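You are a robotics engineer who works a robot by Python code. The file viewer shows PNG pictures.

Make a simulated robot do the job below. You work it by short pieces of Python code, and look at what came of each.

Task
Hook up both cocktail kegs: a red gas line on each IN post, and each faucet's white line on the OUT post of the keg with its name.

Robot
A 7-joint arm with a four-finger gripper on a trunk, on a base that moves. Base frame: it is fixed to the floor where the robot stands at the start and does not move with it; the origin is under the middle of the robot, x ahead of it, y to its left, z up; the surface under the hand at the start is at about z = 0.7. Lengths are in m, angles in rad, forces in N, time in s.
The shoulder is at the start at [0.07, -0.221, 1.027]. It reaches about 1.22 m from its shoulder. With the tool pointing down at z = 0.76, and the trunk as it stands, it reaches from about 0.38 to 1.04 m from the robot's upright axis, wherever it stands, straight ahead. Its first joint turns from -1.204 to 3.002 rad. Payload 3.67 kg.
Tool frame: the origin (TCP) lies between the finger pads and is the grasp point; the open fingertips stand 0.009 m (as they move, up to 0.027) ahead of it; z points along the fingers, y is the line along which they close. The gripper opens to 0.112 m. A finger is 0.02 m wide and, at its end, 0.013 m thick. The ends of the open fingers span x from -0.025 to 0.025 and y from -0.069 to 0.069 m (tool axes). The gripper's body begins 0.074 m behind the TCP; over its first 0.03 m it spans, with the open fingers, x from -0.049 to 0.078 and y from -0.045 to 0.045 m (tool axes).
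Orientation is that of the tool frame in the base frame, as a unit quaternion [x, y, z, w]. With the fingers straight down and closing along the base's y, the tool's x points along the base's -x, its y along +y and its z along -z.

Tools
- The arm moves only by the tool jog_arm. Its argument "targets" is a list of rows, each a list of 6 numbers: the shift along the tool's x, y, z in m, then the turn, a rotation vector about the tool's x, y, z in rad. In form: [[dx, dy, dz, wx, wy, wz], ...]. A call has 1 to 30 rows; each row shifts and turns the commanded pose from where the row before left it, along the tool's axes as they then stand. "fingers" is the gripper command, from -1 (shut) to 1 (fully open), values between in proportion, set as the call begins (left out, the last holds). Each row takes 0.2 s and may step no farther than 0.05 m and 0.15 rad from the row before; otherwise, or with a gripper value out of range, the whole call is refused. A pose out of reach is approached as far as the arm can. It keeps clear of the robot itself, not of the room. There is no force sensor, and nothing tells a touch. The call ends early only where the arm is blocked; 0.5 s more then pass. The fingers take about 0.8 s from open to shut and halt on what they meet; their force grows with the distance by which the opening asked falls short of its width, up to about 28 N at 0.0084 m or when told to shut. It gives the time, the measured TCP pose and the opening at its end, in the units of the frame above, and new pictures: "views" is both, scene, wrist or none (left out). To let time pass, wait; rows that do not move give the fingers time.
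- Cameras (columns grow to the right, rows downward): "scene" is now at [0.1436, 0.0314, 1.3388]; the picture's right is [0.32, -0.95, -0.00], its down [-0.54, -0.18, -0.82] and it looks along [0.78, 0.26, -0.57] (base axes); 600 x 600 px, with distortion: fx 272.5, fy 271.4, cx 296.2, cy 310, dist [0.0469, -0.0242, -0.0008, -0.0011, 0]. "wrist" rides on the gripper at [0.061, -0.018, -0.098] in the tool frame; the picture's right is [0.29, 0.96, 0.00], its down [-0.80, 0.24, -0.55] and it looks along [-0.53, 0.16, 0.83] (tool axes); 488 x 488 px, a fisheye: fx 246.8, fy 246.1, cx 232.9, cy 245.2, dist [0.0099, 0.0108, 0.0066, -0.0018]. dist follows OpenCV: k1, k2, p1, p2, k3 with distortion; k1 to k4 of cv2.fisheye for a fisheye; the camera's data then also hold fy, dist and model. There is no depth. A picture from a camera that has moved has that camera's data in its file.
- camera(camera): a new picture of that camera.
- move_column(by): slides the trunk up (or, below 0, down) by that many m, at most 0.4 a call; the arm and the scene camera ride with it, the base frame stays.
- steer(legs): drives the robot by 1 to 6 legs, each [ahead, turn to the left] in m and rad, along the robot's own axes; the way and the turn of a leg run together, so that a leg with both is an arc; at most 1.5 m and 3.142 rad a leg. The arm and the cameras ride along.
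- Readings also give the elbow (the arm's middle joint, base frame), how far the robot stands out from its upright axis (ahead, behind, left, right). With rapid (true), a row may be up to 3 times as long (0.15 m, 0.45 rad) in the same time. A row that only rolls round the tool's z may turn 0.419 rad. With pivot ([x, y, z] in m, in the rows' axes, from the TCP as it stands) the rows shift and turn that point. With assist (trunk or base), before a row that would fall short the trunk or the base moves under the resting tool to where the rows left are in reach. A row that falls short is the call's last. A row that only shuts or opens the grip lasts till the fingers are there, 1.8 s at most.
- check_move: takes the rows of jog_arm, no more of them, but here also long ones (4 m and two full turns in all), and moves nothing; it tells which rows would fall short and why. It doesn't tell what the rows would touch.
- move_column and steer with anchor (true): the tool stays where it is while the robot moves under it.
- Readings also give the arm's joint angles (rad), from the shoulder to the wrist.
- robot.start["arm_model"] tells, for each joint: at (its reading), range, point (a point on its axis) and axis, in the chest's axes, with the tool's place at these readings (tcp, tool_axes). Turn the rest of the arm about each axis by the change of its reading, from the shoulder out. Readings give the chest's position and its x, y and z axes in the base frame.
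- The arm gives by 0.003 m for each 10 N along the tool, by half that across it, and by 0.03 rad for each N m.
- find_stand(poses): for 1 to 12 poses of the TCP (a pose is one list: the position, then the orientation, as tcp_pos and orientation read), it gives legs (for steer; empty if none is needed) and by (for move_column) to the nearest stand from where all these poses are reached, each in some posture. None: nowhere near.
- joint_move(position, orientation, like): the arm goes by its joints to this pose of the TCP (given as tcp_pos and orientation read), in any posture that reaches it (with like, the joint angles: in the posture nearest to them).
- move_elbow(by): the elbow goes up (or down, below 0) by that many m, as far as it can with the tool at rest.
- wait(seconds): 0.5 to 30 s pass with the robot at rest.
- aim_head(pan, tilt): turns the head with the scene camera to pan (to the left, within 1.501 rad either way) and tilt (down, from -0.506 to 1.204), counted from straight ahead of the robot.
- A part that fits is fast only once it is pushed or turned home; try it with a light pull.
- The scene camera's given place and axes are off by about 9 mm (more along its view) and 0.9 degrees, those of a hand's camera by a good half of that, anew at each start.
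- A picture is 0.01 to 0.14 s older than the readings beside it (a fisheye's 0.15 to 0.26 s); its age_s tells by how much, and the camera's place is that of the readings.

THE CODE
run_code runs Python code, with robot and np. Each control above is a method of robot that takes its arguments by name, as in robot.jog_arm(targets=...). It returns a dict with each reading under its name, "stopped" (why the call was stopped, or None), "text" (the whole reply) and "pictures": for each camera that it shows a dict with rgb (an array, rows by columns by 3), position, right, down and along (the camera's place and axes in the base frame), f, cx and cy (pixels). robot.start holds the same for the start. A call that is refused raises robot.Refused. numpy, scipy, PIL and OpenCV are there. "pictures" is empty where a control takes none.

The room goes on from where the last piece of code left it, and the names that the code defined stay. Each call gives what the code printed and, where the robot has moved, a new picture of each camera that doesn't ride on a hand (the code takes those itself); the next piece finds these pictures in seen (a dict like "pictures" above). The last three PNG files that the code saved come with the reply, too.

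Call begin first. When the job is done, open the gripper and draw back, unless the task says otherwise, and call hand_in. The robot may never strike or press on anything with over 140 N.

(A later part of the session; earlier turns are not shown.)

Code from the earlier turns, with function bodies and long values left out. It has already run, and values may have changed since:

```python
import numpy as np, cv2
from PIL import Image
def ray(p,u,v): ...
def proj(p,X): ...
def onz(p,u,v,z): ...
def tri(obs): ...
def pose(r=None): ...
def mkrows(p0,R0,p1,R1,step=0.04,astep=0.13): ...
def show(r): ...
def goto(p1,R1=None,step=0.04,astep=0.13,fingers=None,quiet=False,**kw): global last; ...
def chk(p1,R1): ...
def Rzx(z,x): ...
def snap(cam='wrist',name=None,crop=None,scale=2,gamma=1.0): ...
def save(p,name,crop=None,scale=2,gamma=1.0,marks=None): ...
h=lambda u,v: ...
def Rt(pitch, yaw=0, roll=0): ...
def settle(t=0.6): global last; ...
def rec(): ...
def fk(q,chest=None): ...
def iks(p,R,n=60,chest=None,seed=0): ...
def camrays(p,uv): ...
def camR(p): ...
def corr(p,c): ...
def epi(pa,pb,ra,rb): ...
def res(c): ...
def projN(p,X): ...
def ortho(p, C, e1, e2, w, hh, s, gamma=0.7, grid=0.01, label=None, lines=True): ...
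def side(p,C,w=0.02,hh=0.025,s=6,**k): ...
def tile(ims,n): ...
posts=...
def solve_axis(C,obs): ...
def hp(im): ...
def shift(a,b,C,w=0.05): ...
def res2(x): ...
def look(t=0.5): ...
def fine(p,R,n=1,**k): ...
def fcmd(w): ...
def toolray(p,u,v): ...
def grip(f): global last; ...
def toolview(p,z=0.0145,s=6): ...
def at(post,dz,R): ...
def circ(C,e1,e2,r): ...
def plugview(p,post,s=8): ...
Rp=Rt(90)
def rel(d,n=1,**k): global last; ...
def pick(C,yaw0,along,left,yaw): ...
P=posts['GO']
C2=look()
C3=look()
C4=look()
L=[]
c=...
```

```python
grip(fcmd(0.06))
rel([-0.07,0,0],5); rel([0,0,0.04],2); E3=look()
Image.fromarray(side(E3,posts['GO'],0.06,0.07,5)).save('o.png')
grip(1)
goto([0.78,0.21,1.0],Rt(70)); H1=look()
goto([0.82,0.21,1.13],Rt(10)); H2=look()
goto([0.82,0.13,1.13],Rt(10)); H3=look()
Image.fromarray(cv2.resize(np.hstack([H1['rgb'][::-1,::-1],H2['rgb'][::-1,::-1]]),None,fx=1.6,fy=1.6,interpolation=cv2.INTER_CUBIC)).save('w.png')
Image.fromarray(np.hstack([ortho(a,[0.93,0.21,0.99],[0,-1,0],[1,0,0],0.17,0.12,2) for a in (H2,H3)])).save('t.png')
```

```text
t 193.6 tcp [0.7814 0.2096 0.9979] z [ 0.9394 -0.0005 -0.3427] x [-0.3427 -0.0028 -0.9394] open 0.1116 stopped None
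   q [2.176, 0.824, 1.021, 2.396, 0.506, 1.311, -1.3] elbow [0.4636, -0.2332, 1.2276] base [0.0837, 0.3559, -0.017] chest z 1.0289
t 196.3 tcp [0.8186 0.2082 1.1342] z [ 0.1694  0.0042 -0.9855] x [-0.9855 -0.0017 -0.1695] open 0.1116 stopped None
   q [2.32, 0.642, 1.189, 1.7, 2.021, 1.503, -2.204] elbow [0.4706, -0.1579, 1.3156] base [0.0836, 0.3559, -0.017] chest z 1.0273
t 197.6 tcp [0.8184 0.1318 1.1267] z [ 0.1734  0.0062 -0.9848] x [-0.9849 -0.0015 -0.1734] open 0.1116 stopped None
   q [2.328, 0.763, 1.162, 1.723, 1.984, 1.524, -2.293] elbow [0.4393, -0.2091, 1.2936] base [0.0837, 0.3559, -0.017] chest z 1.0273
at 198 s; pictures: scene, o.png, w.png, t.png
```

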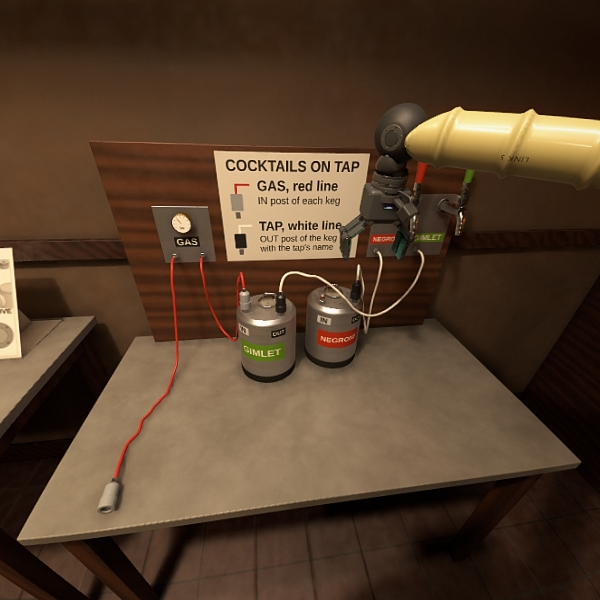

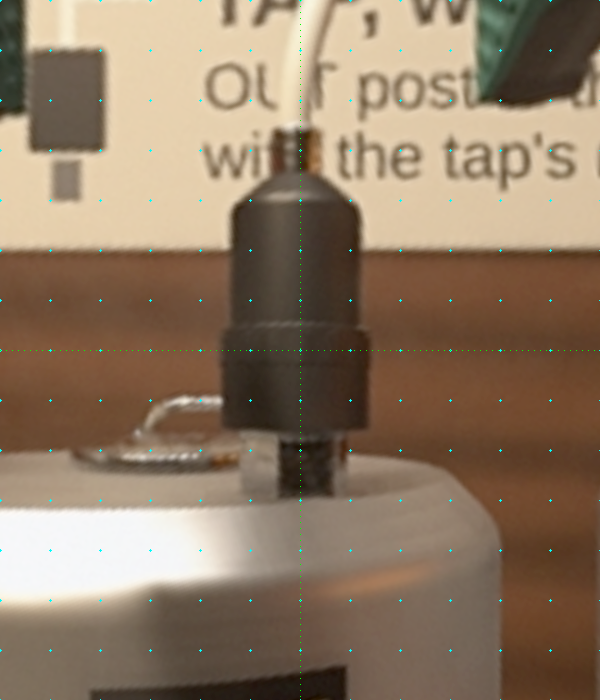

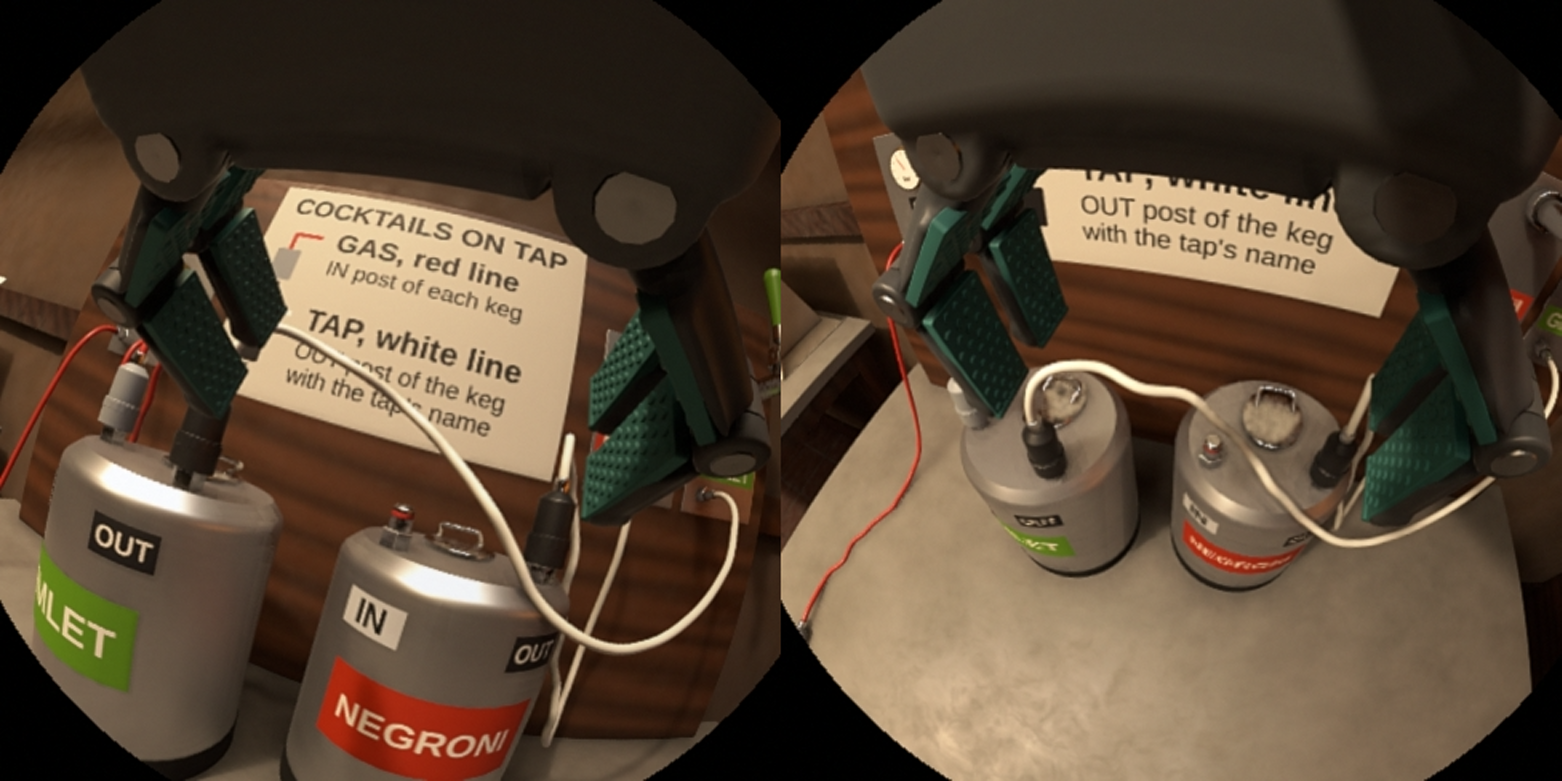

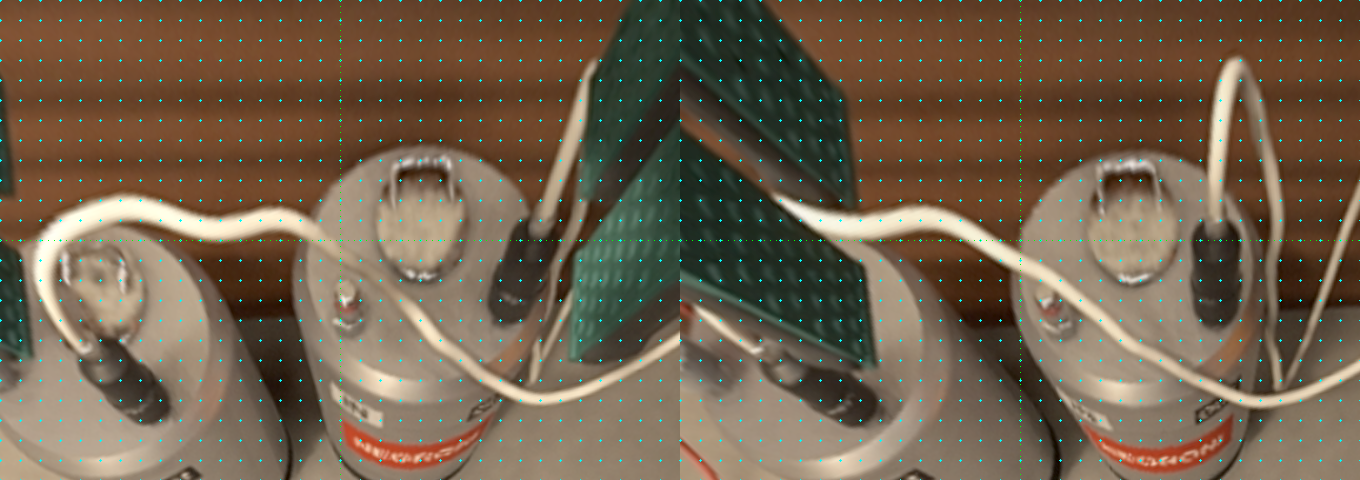

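```python
goto([0.70,0.3,1.1],Rt(0),quiet=True,fingers=fcmd(0.06))
goto([0.58,0.68,0.90],Rt(0,12),step=0.035,quiet=True)
goto([0.56,0.685,0.82],Rt(0,12),step=0.03); A1=look()
goto([0.548,0.685,0.775],Rt(0,12)); A2=look()
ax=Rt(0,12).as_matrix()
Image.fromarray(tile([ortho(a,[0.545,0.688,0.7145],-ax[:,1],-ax[:,0],0.04,0.05,6) for a in (A1,A2)],2)).save('t.png')
```

```text
t 204.7 tcp [0.5591 0.6843 0.8191] z [ 0.0006 -0.006  -1.    ] x [-0.9779 -0.2089  0.0006] open 0.0605 stopped None
   q [2.068, -0.194, 1.21, 1.77, 2.021, 1.073, -1.616] elbow [0.5962, 0.2576, 1.2576] base [0.0837, 0.3559, -0.017] chest z 1.0274
t 206.0 tcp [0.5468 0.6861 0.7766] z [-0.0016 -0.0042 -1.    ] x [-0.9779 -0.2089  0.0024] open 0.0605 stopped None
   q [2.042, -0.23, 1.161, 1.784, 1.983, 1.012, -1.576] elbow [0.5991, 0.2727, 1.2412] base [0.0837, 0.3559, -0.017] chest z 1.0268
at 206 s; pictures: scene, t.png
```

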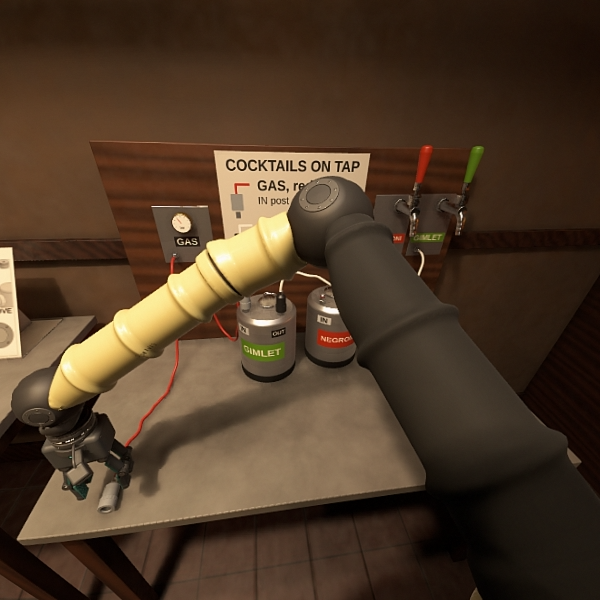

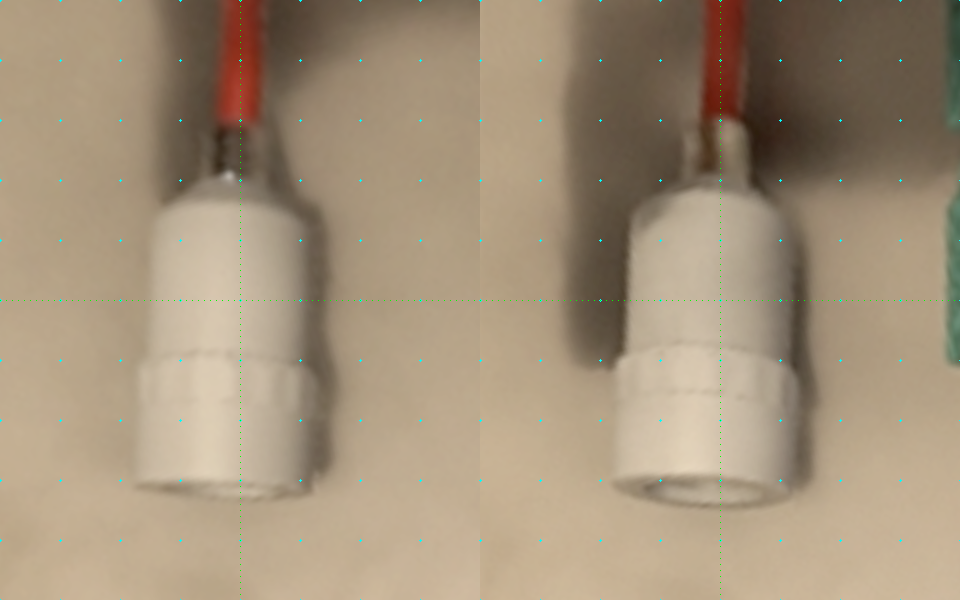

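```python
Pg,Rg,B2=pick([0.545,0.688],12,-0.0028,0.0017,9.8)
```

```text
t 209.4 tcp [0.5429 0.6892 0.7288] z [-0.0063  0.0035 -1.    ] x [-0.9852 -0.1714  0.0056] open 0.0605 stopped None
   q [2.004, -0.269, 1.105, 1.777, 1.943, 0.948, -1.508] elbow [0.6046, 0.2902, 1.219] base [0.0837, 0.3559, -0.017] chest z 1.0266
t 211.5 tcp [0.5426 0.6904 0.7302] z [-0.0063  0.0035 -1.    ] x [-0.9852 -0.1714  0.0056] open 0.0277 stopped None
   q [2.004, -0.267, 1.105, 1.777, 1.944, 0.949, -1.51] elbow [0.6048, 0.2899, 1.2203] base [0.0837, 0.3559, -0.017] chest z 1.0266
at 212 s; pictures: scene, t.png
```

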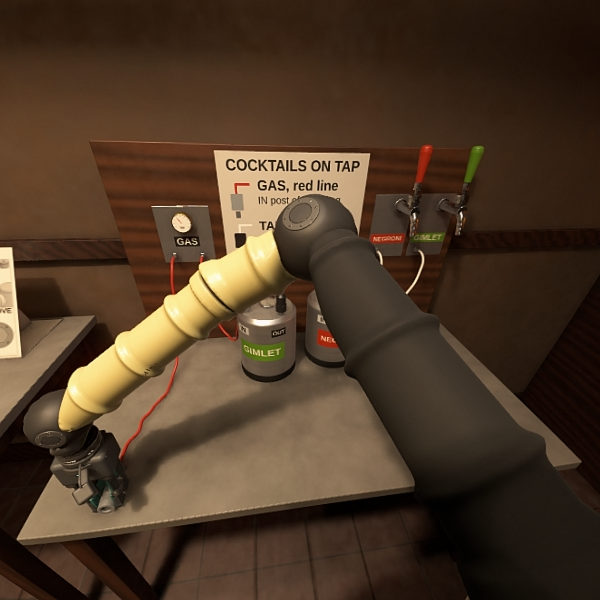

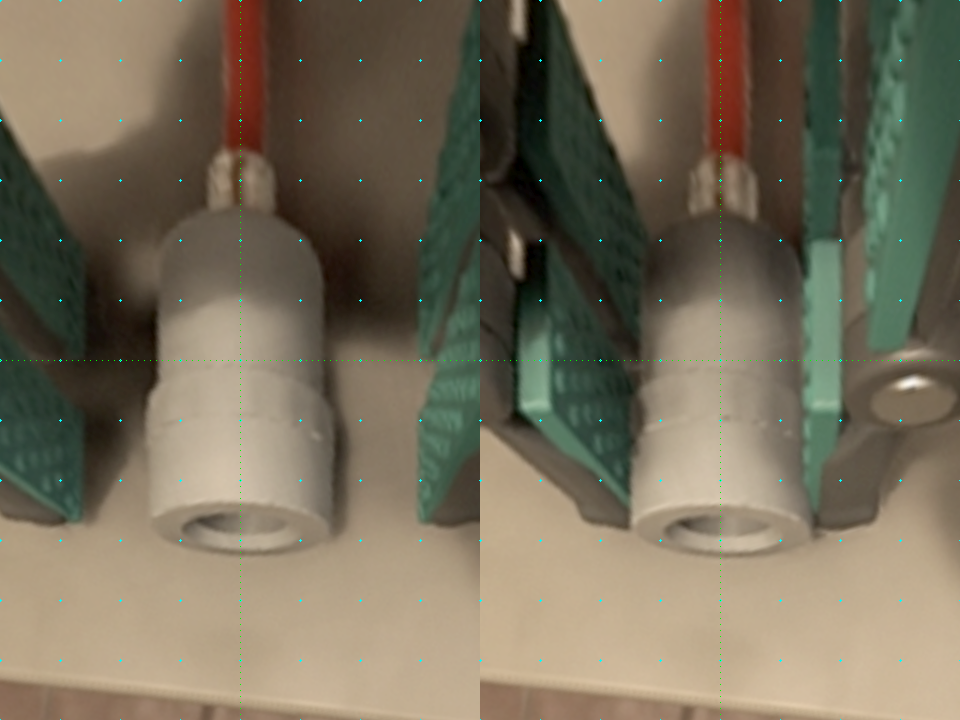

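```python
mo=np.array([0.028,0,0.0158])
goto(Pg+[0.005,0,0.06],Rg,step=0.02,quiet=True)
goto([0.68,0.62,0.89],Rt(45,5),step=0.025,astep=0.08)
goto([0.79,0.50,0.99],Rt(90),step=0.025,astep=0.08)
goto([0.795,0.33,0.99],Rt(90),step=0.02,astep=0.08)
S=snap('scene','s.png',(150,220,450,420),4,0.8)
goto([0.81,0.23,0.993],Rt(90),step=0.012,astep=0.08)
B3=look(); save(B3,'w.png',gamma=0.7)
S=snap('scene','s2.png',(150,220,450,420),4,0.8)
```

```text
t 215.0 tcp [0.6802 0.6217 0.8929] z [ 0.7066  0.0692 -0.7042] x [-0.7015 -0.0621 -0.71  ] open 0.0277 stopped None
   q [2.459, -0.244, 0.979, 1.991, 1.333, 0.909, -0.918] elbow [0.479, 0.2806, 1.403] base [0.0837, 0.3559, -0.017] chest z 1.0281
t 217.7 tcp [0.7892 0.4993 0.9891] z [ 1.      0.     -0.0014] x [-0.0014  0.     -1.    ] open 0.0277 stopped None
   q [2.443, -0.199, 0.752, 2.103, 0.654, 1.477, -0.497] elbow [0.4917, 0.2542, 1.3957] base [0.0836, 0.3559, -0.017] chest z 1.0282
t 220.1 tcp [0.7929 0.3311 0.991 ] z [ 1.     -0.     -0.0028] x [-0.0028 -0.0028 -1.    ] open 0.0277 stopped None
   q [2.494, 0.014, 0.529, 2.314, 0.394, 1.459, -0.394] elbow [0.4863, 0.1376, 1.4233] base [0.0837, 0.3559, -0.017] chest z 1.0272
t 222.3 tcp [0.8118 0.2308 0.9933] z [ 1.      0.0014 -0.0028] x [-0.0028 -0.0042 -1.    ] open 0.0277 stopped None
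   q [2.527, 0.143, 0.346, 2.349, 0.188, 1.396, -0.353] elbow [0.4709, 0.0626, 1.4306] base [0.0837, 0.3559, -0.017] chest z 1.0272
at 223 s; pictures: scene, s.png, w.png, s2.png
```

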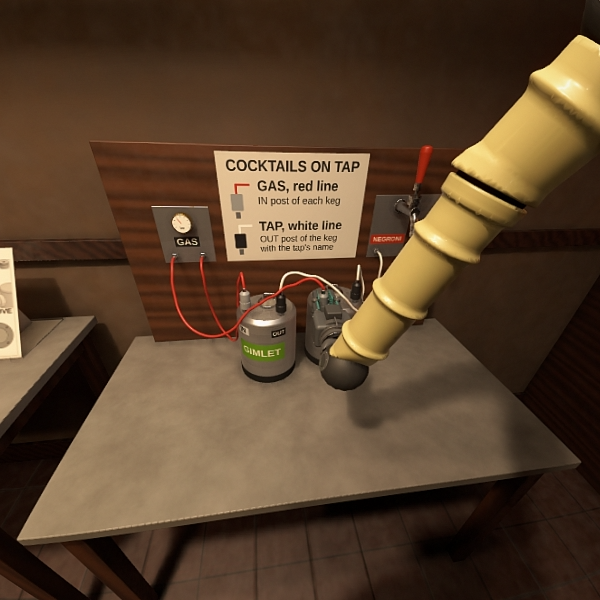

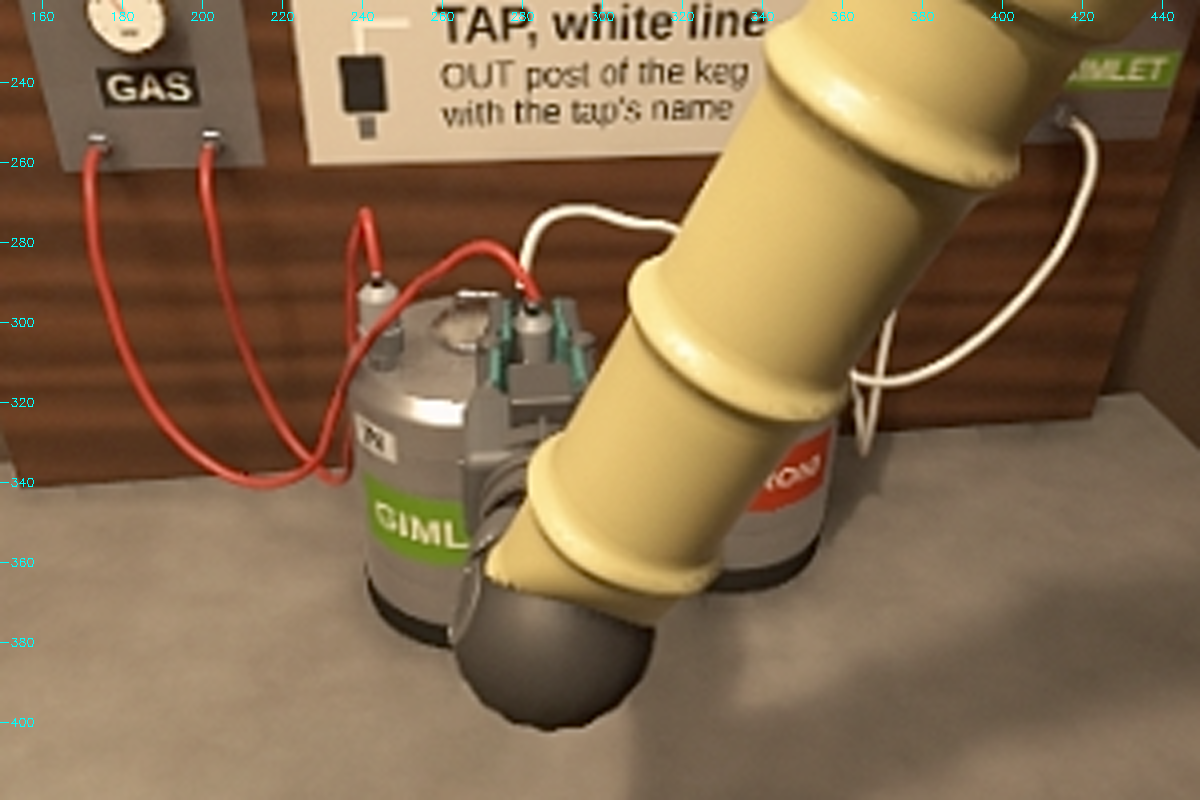

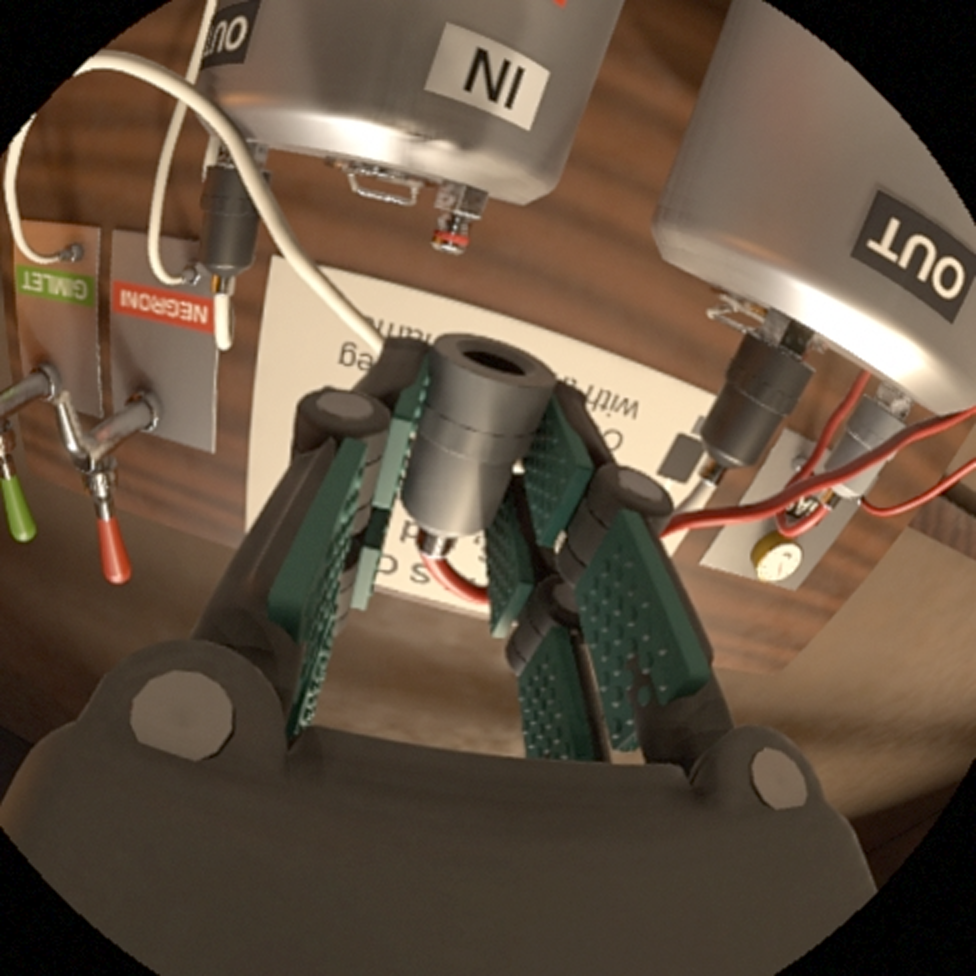

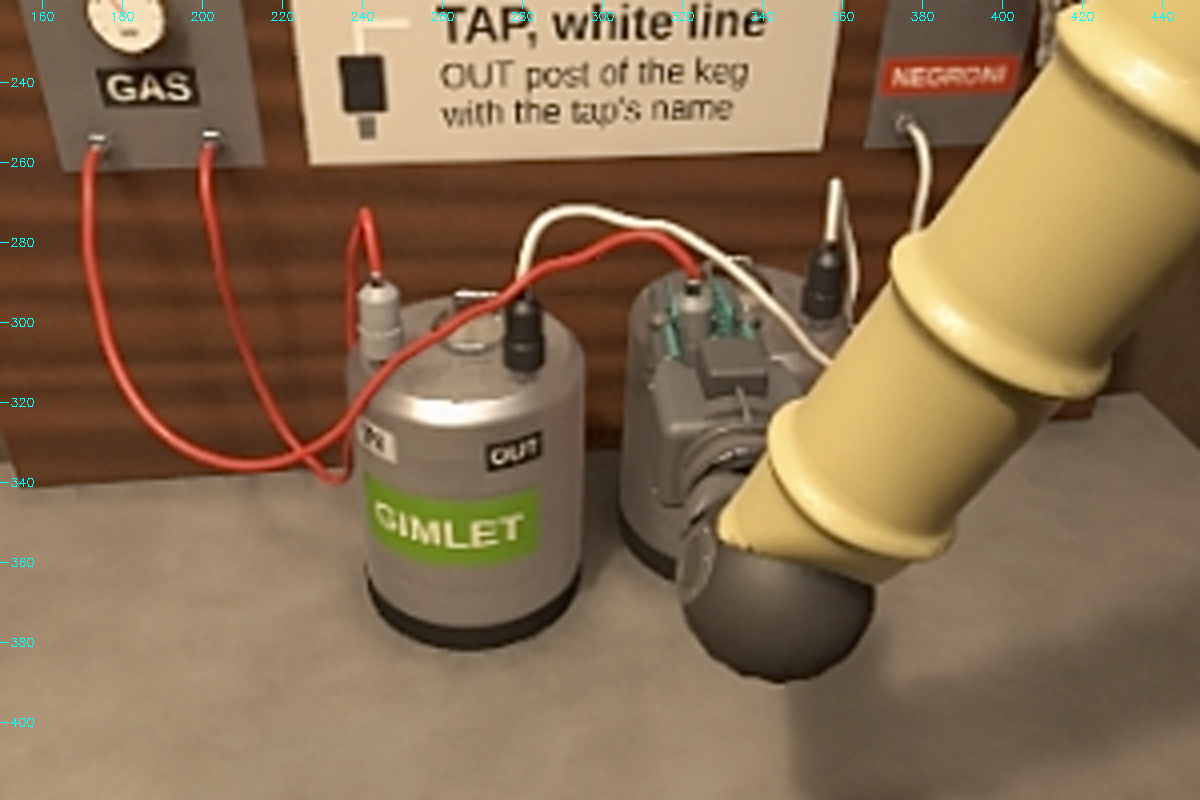

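```python
P=posts['NI']
goto(at(P,0.012,Rp)-[0.03,0,0],Rp,step=0.008); C1=look()
S=snap('scene','s.png',(220,240,400,380),6,0.8)
save(C1,'w.png',gamma=0.7)
```

```text
t 225.1 tcp [0.8846 0.2097 0.9921] z [1.     0.0014 0.0085] x [ 0.0085  0.0014 -1.    ] open 0.0277 stopped None
   q [2.473, 0.171, 0.302, 2.194, 0.119, 1.29, -0.351] elbow [0.4919, 0.0525, 1.4102] base [0.0837, 0.3559, -0.017] chest z 1.0277
at 226 s; pictures: scene, s.png, w.png
```

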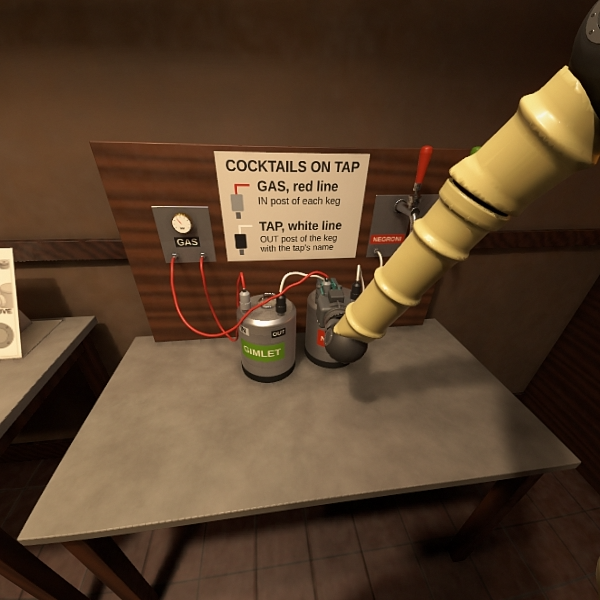

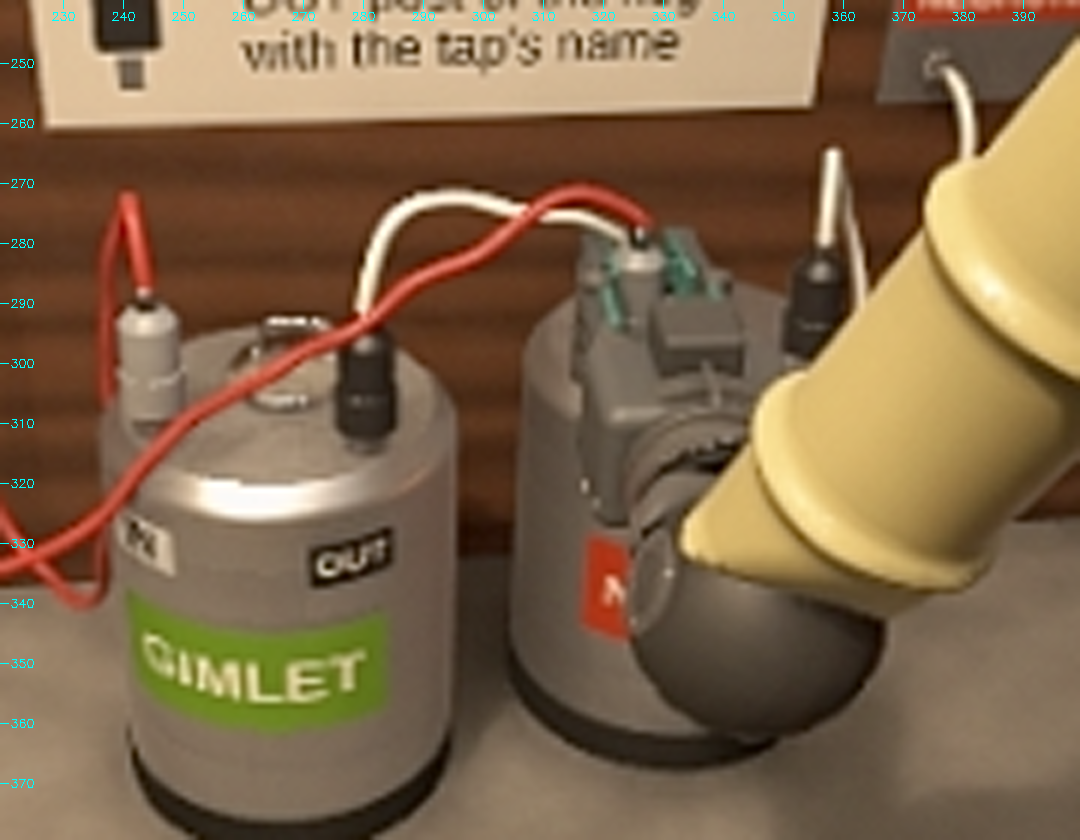

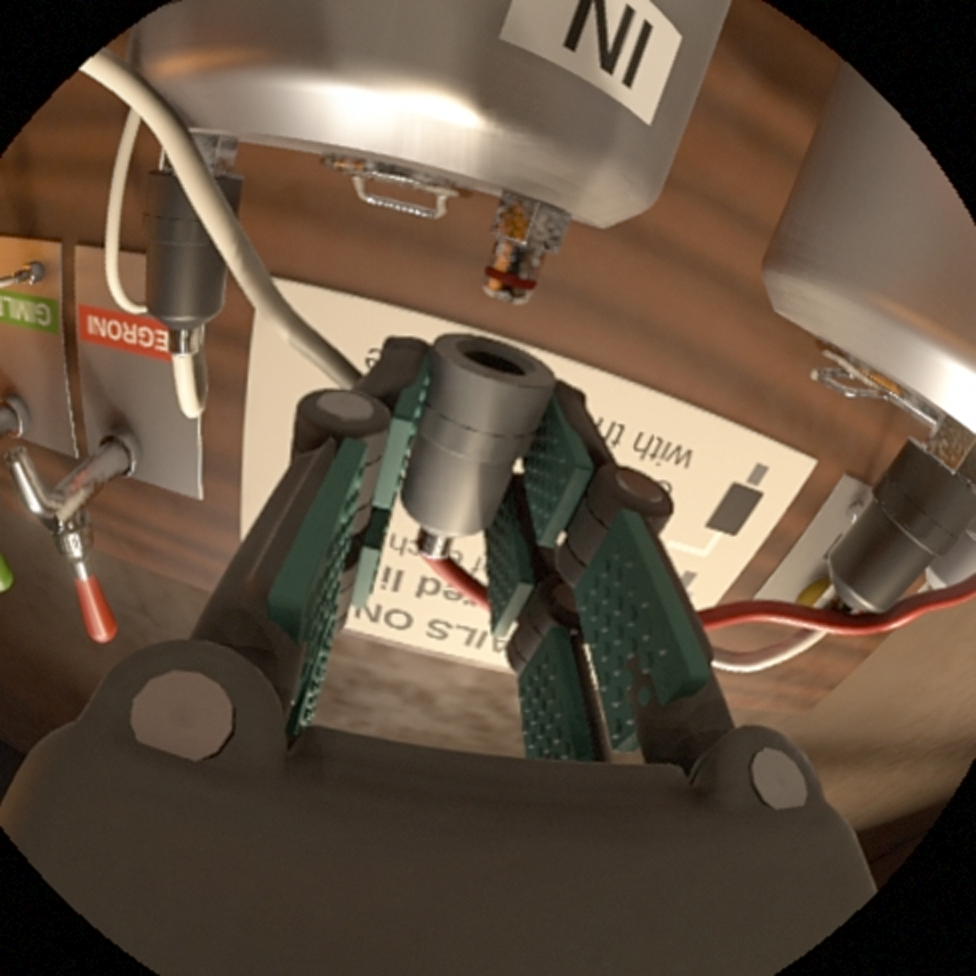

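```python
fine(at(P,0.010,Rp),Rp,step=0.005)
C2=look()
save(C2,'w.png',gamma=0.7); Image.fromarray(np.hstack([plugview(C2,P),toolview(B2),toolview(C2)])).save('o.png')
S=snap('scene','s.png',(220,240,400,380),6,0.8)
```

```text
t 228.6 tcp [0.9159 0.2095 0.9923] z [ 1.     -0.0042  0.0028] x [ 0.0028  0.0014 -1.    ] open 0.0277 stopped None
   q [2.45, 0.162, 0.302, 2.119, 0.126, 1.237, -0.356] elbow [0.5019, 0.053, 1.404] base [0.0837, 0.3559, -0.017] chest z 1.0277
mouth [0.9317 0.2102 0.9639] minus post (mm) [ 0.7 -0.6 10.9] axis [-0.0052 -0.0008 -1.    ]
at 229 s; pictures: scene, w.png, o.png, s.png
```

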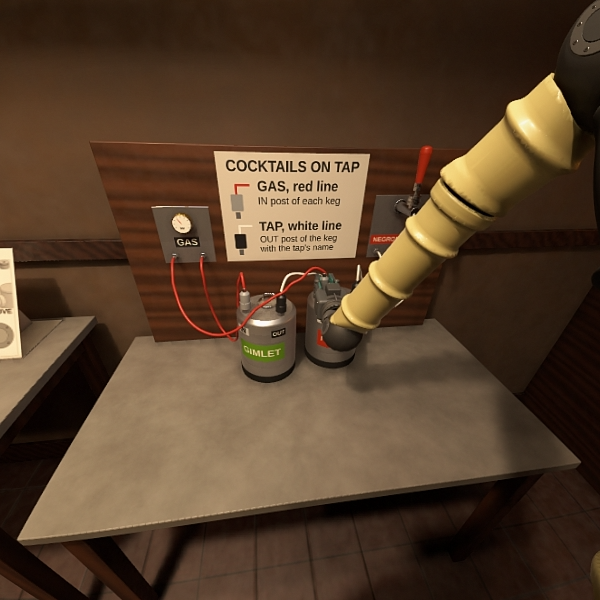

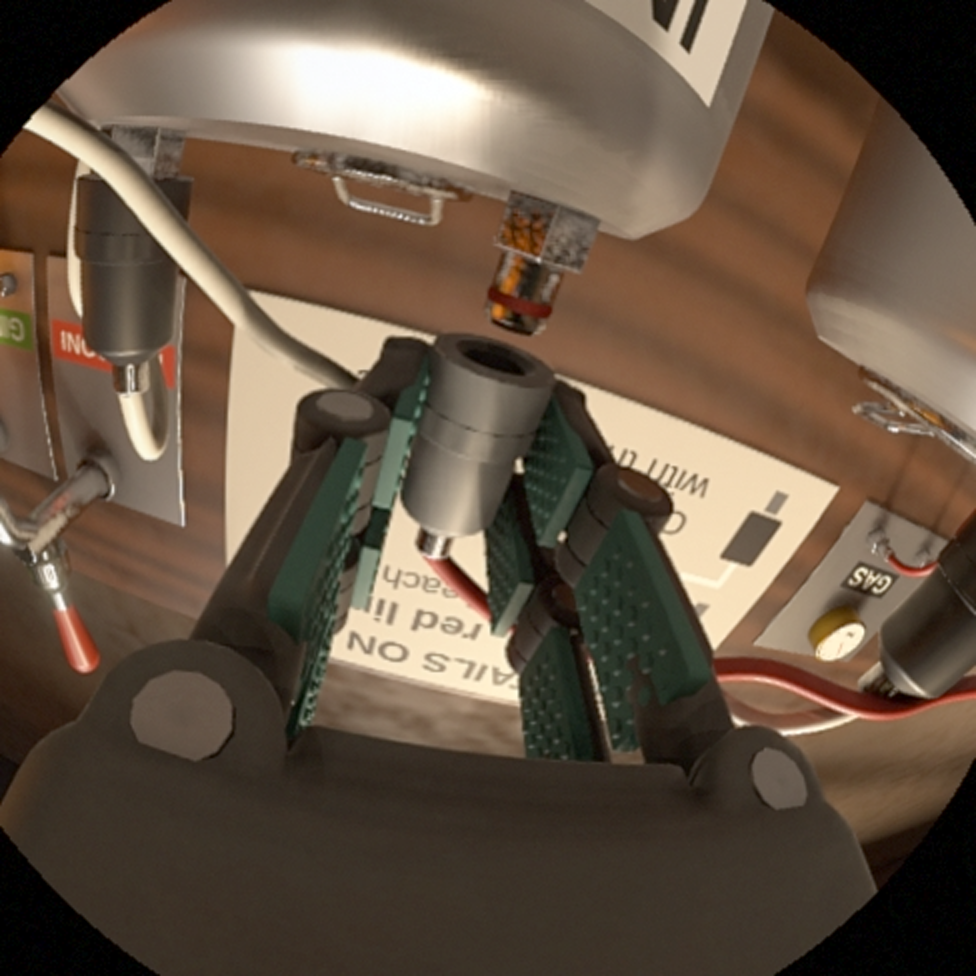

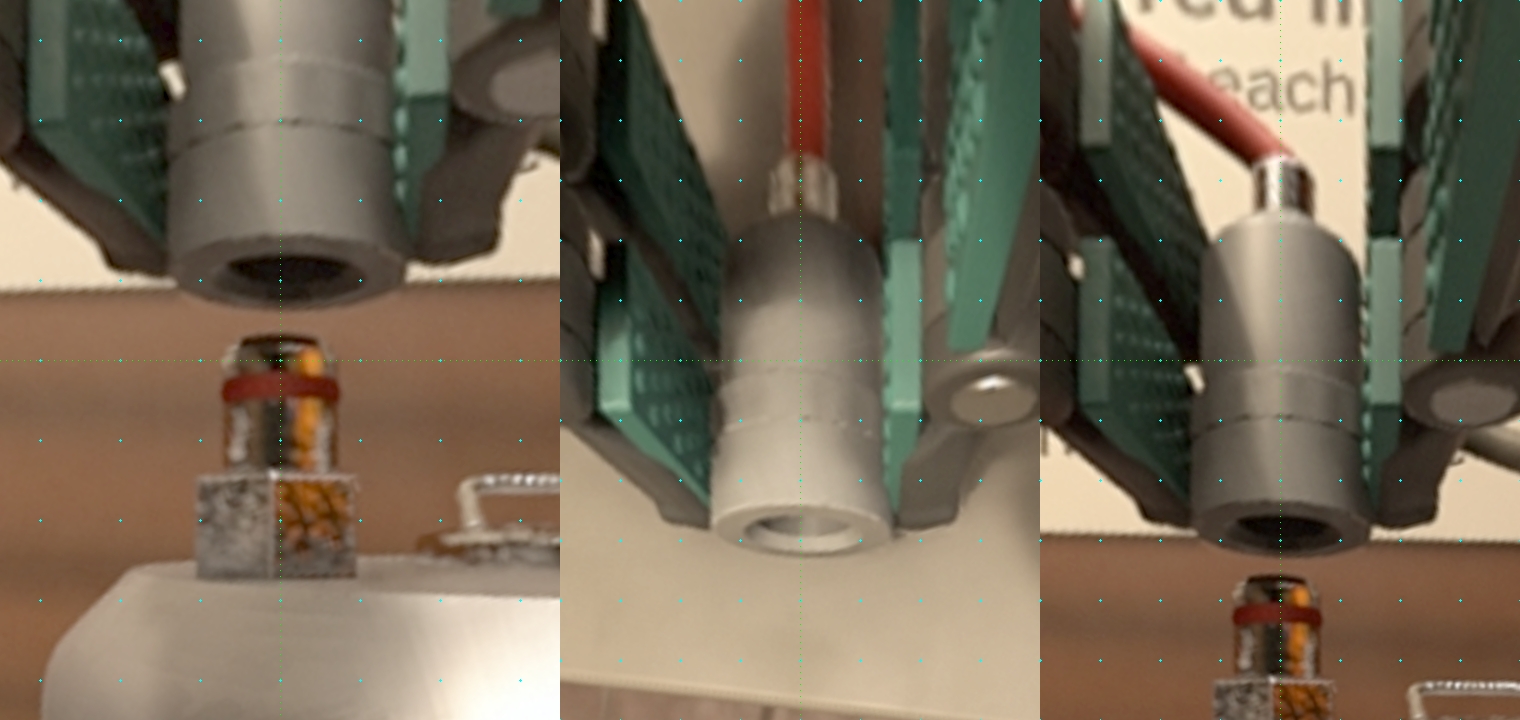

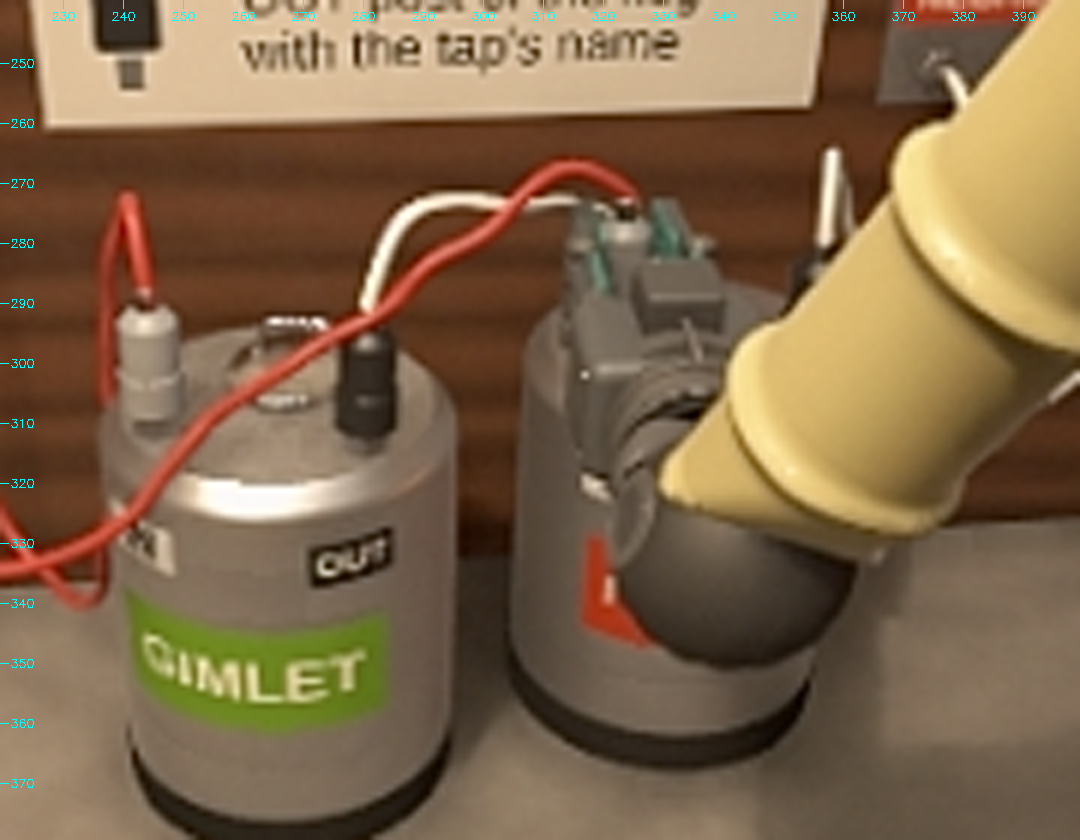

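```python
rel([-0.0005,0.0009,-0.0055],2); C3=look()
rel([0,0,-0.009],4); C4=look()
Image.fromarray(np.hstack([plugview(C3,P),plugview(C4,P)])).save('o.png')
```

```text
mouth [0.9302 0.2119 0.9569] minus post (mm) [-0.8  1.1  3.9] axis [-0.005   0.0006 -1.    ]
mouth [0.9318 0.2112 0.9494] minus post (mm) [ 0.9  0.4 -3.6] axis [-0.0046  0.0012 -1.    ]
at 232 s; pictures: scene, o.png
```

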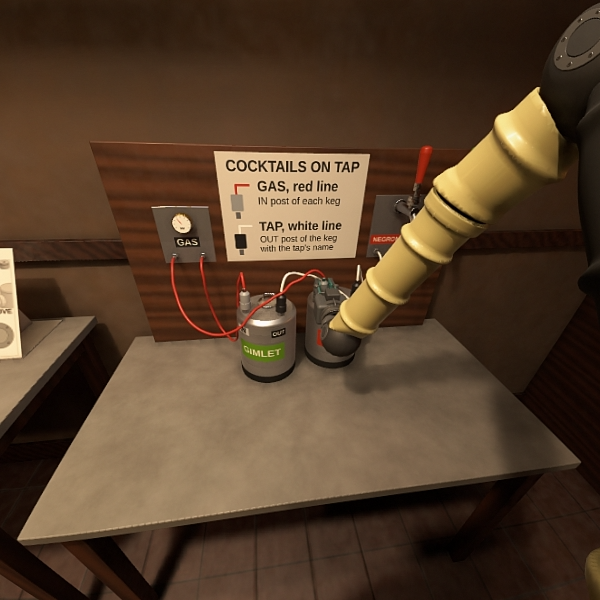

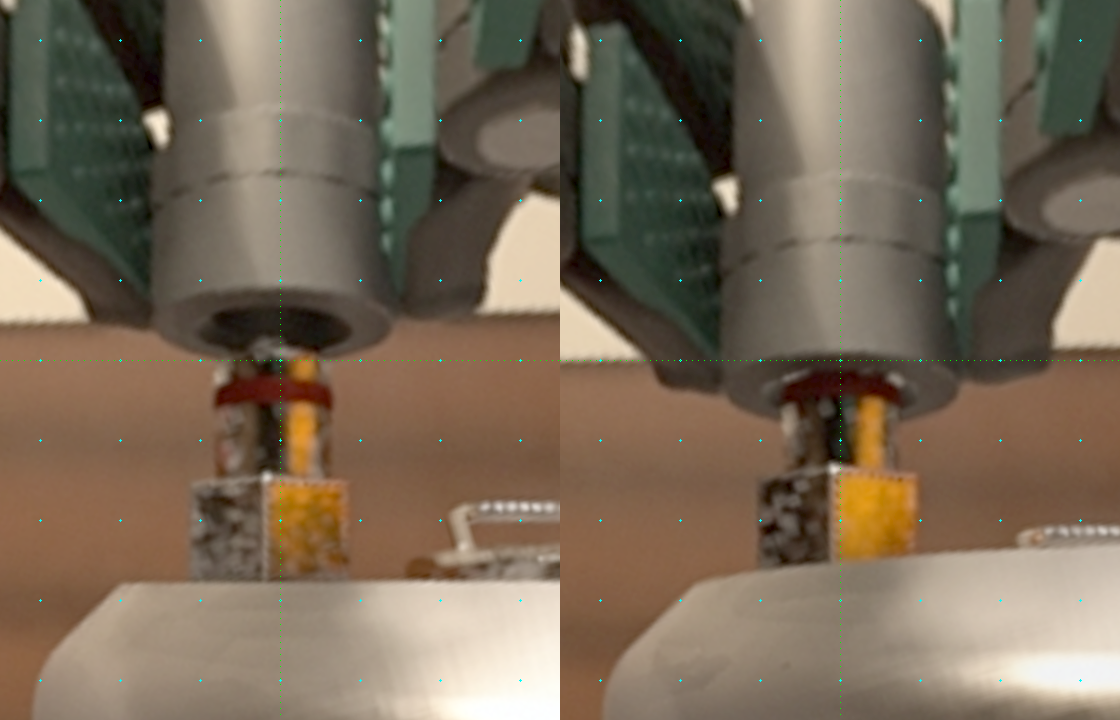

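```python
L=[]
for d,n in [(-0.011,5),(-0.005,2),(-0.003,2)]:
    rel([0,0,d],n); c=look(); L.append(plugview(c,P,7))
Image.fromarray(np.hstack(L)).save('o.png')
save(c,'w.png',gamma=0.7)
```

```text
mouth [0.9307 0.2121 0.9433] minus post (mm) [-0.2  1.3 -9.7] axis [ 0.003  0.    -1.   ]
mouth [0.9311 0.2104 0.9402] minus post (mm) [  0.2  -0.4 -12.8] axis [ 0.0061 -0.0008 -1.    ]
mouth [0.931  0.2111 0.9386] minus post (mm) [  0.    0.3 -14.4] axis [ 0.0109 -0.     -0.9999]
at 236 s; pictures: scene, o.png, w.png
```

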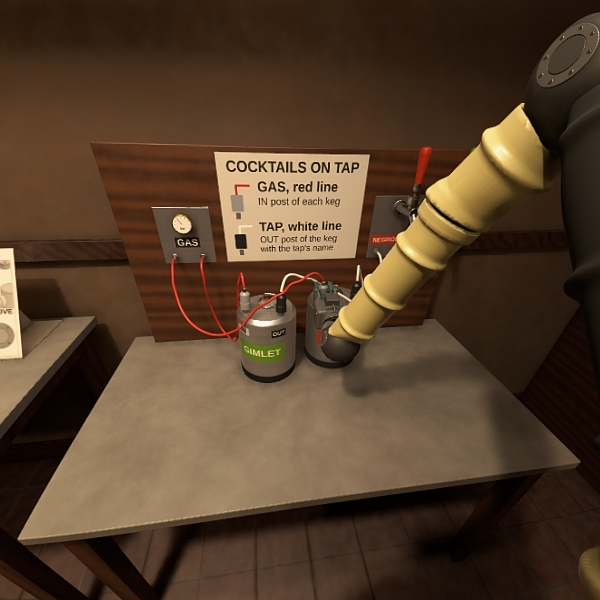

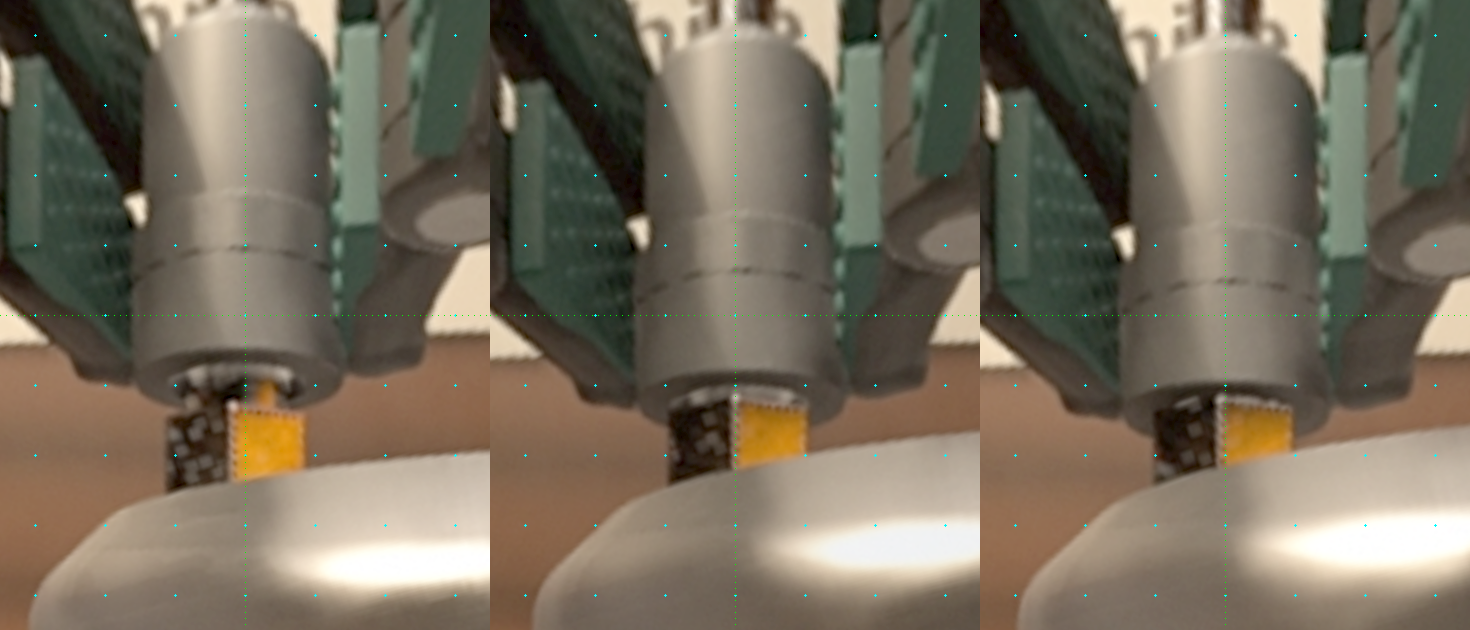

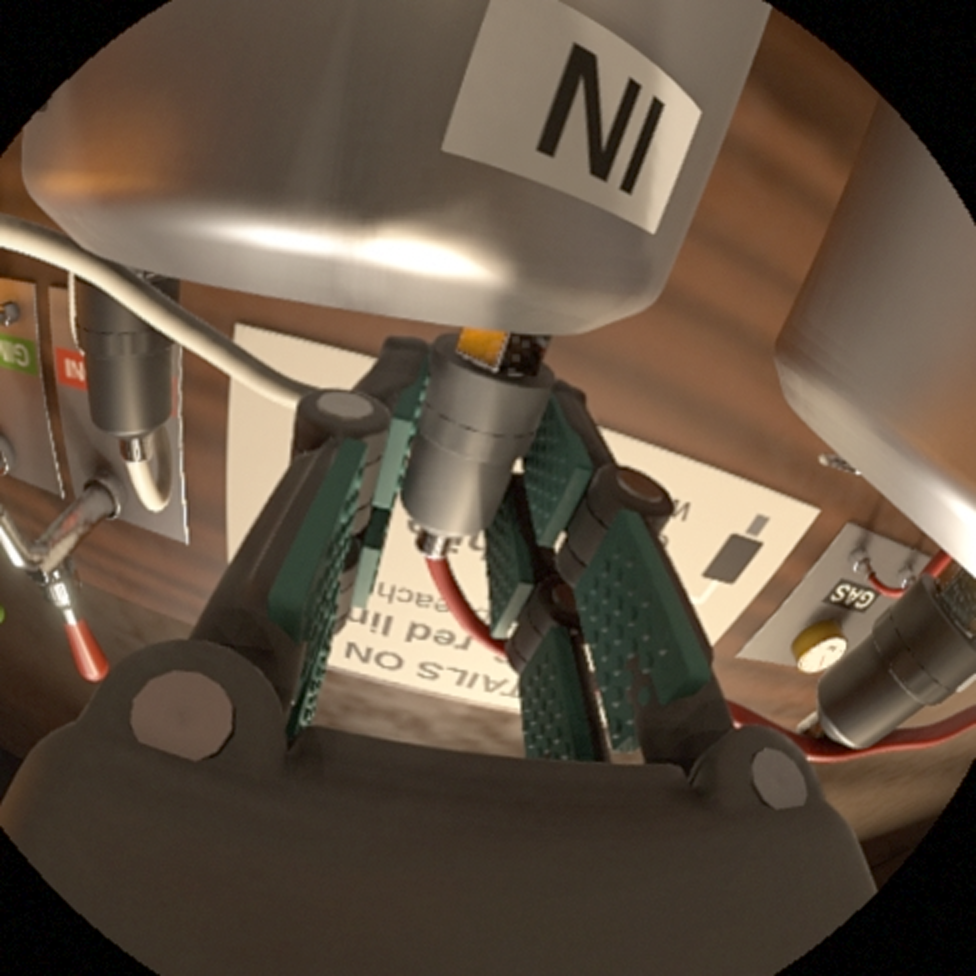

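```python
L=[]
for d,n in [(-0.002,1),(0.0145,6),(-0.004,2)]:
    rel([0,0,d],n); c=look(); L.append(plugview(c,P,7))
Image.fromarray(np.hstack(L)).save('o.png')
```

```text
mouth [0.9304 0.2109 0.9388] minus post (mm) [ -0.5   0.1 -14.2] axis [ 0.0147  0.0006 -0.9999]
mouth [0.9311 0.2109 0.9388] minus post (mm) [  0.1   0.1 -14.2] axis [-0.0135  0.0022 -0.9999]
mouth [0.9315 0.2108 0.9389] minus post (mm) [  0.6  -0.  -14.1] axis [-0.0083  0.0021 -1.    ]
at 240 s; pictures: scene, o.png
```

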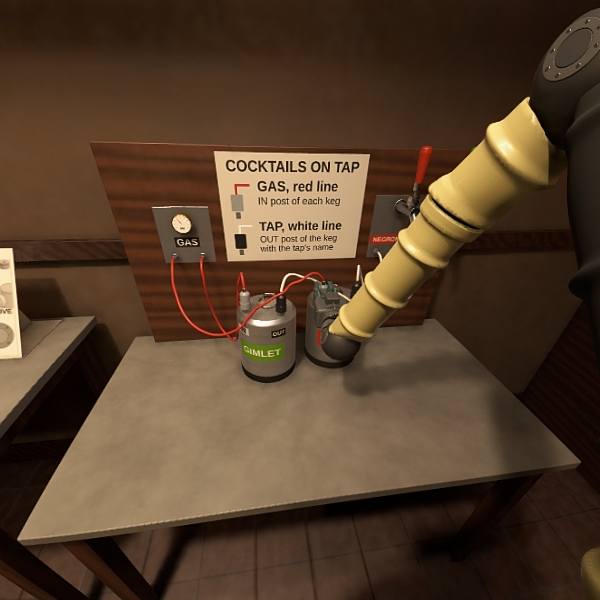

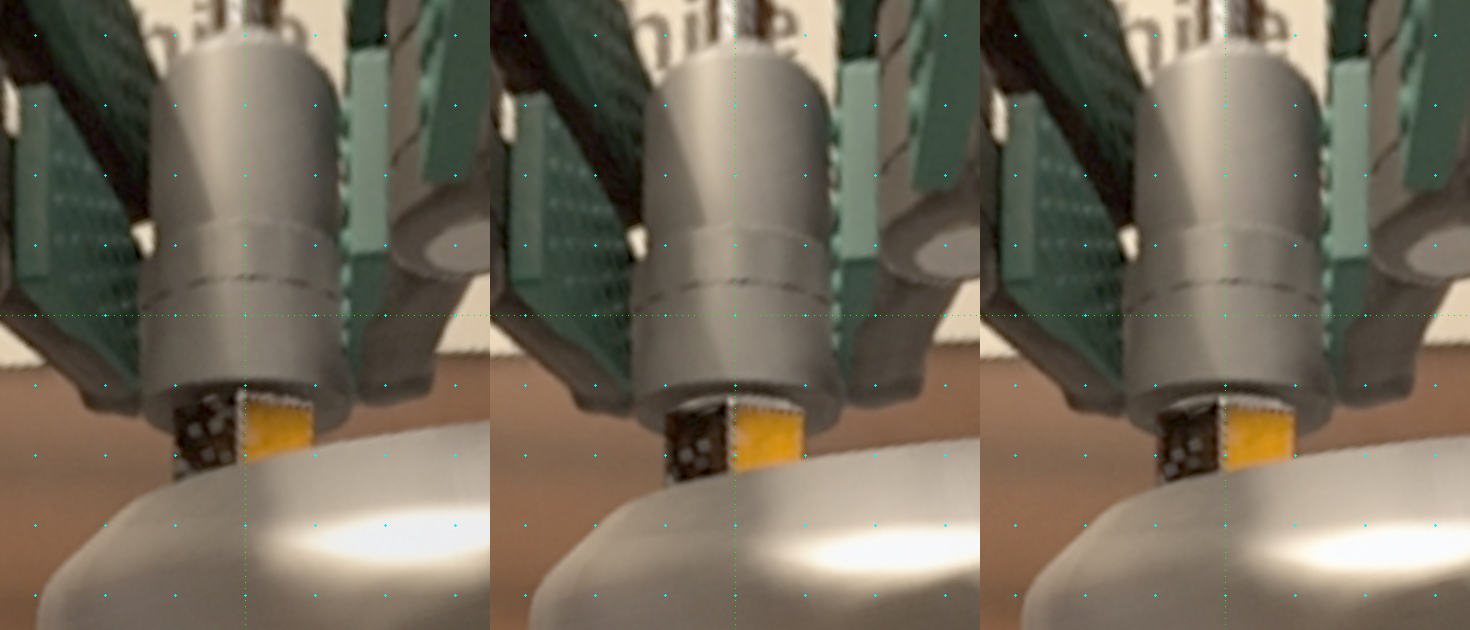

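```python
grip(fcmd(0.05))
rel([-0.05,0,0],6); E4=look(); save(E4,'w.png',gamma=0.7)
S=snap('scene','s.png',(220,240,400,380),6,0.8)
```

```text
at 243 s; pictures: scene, w.png, s.png
```

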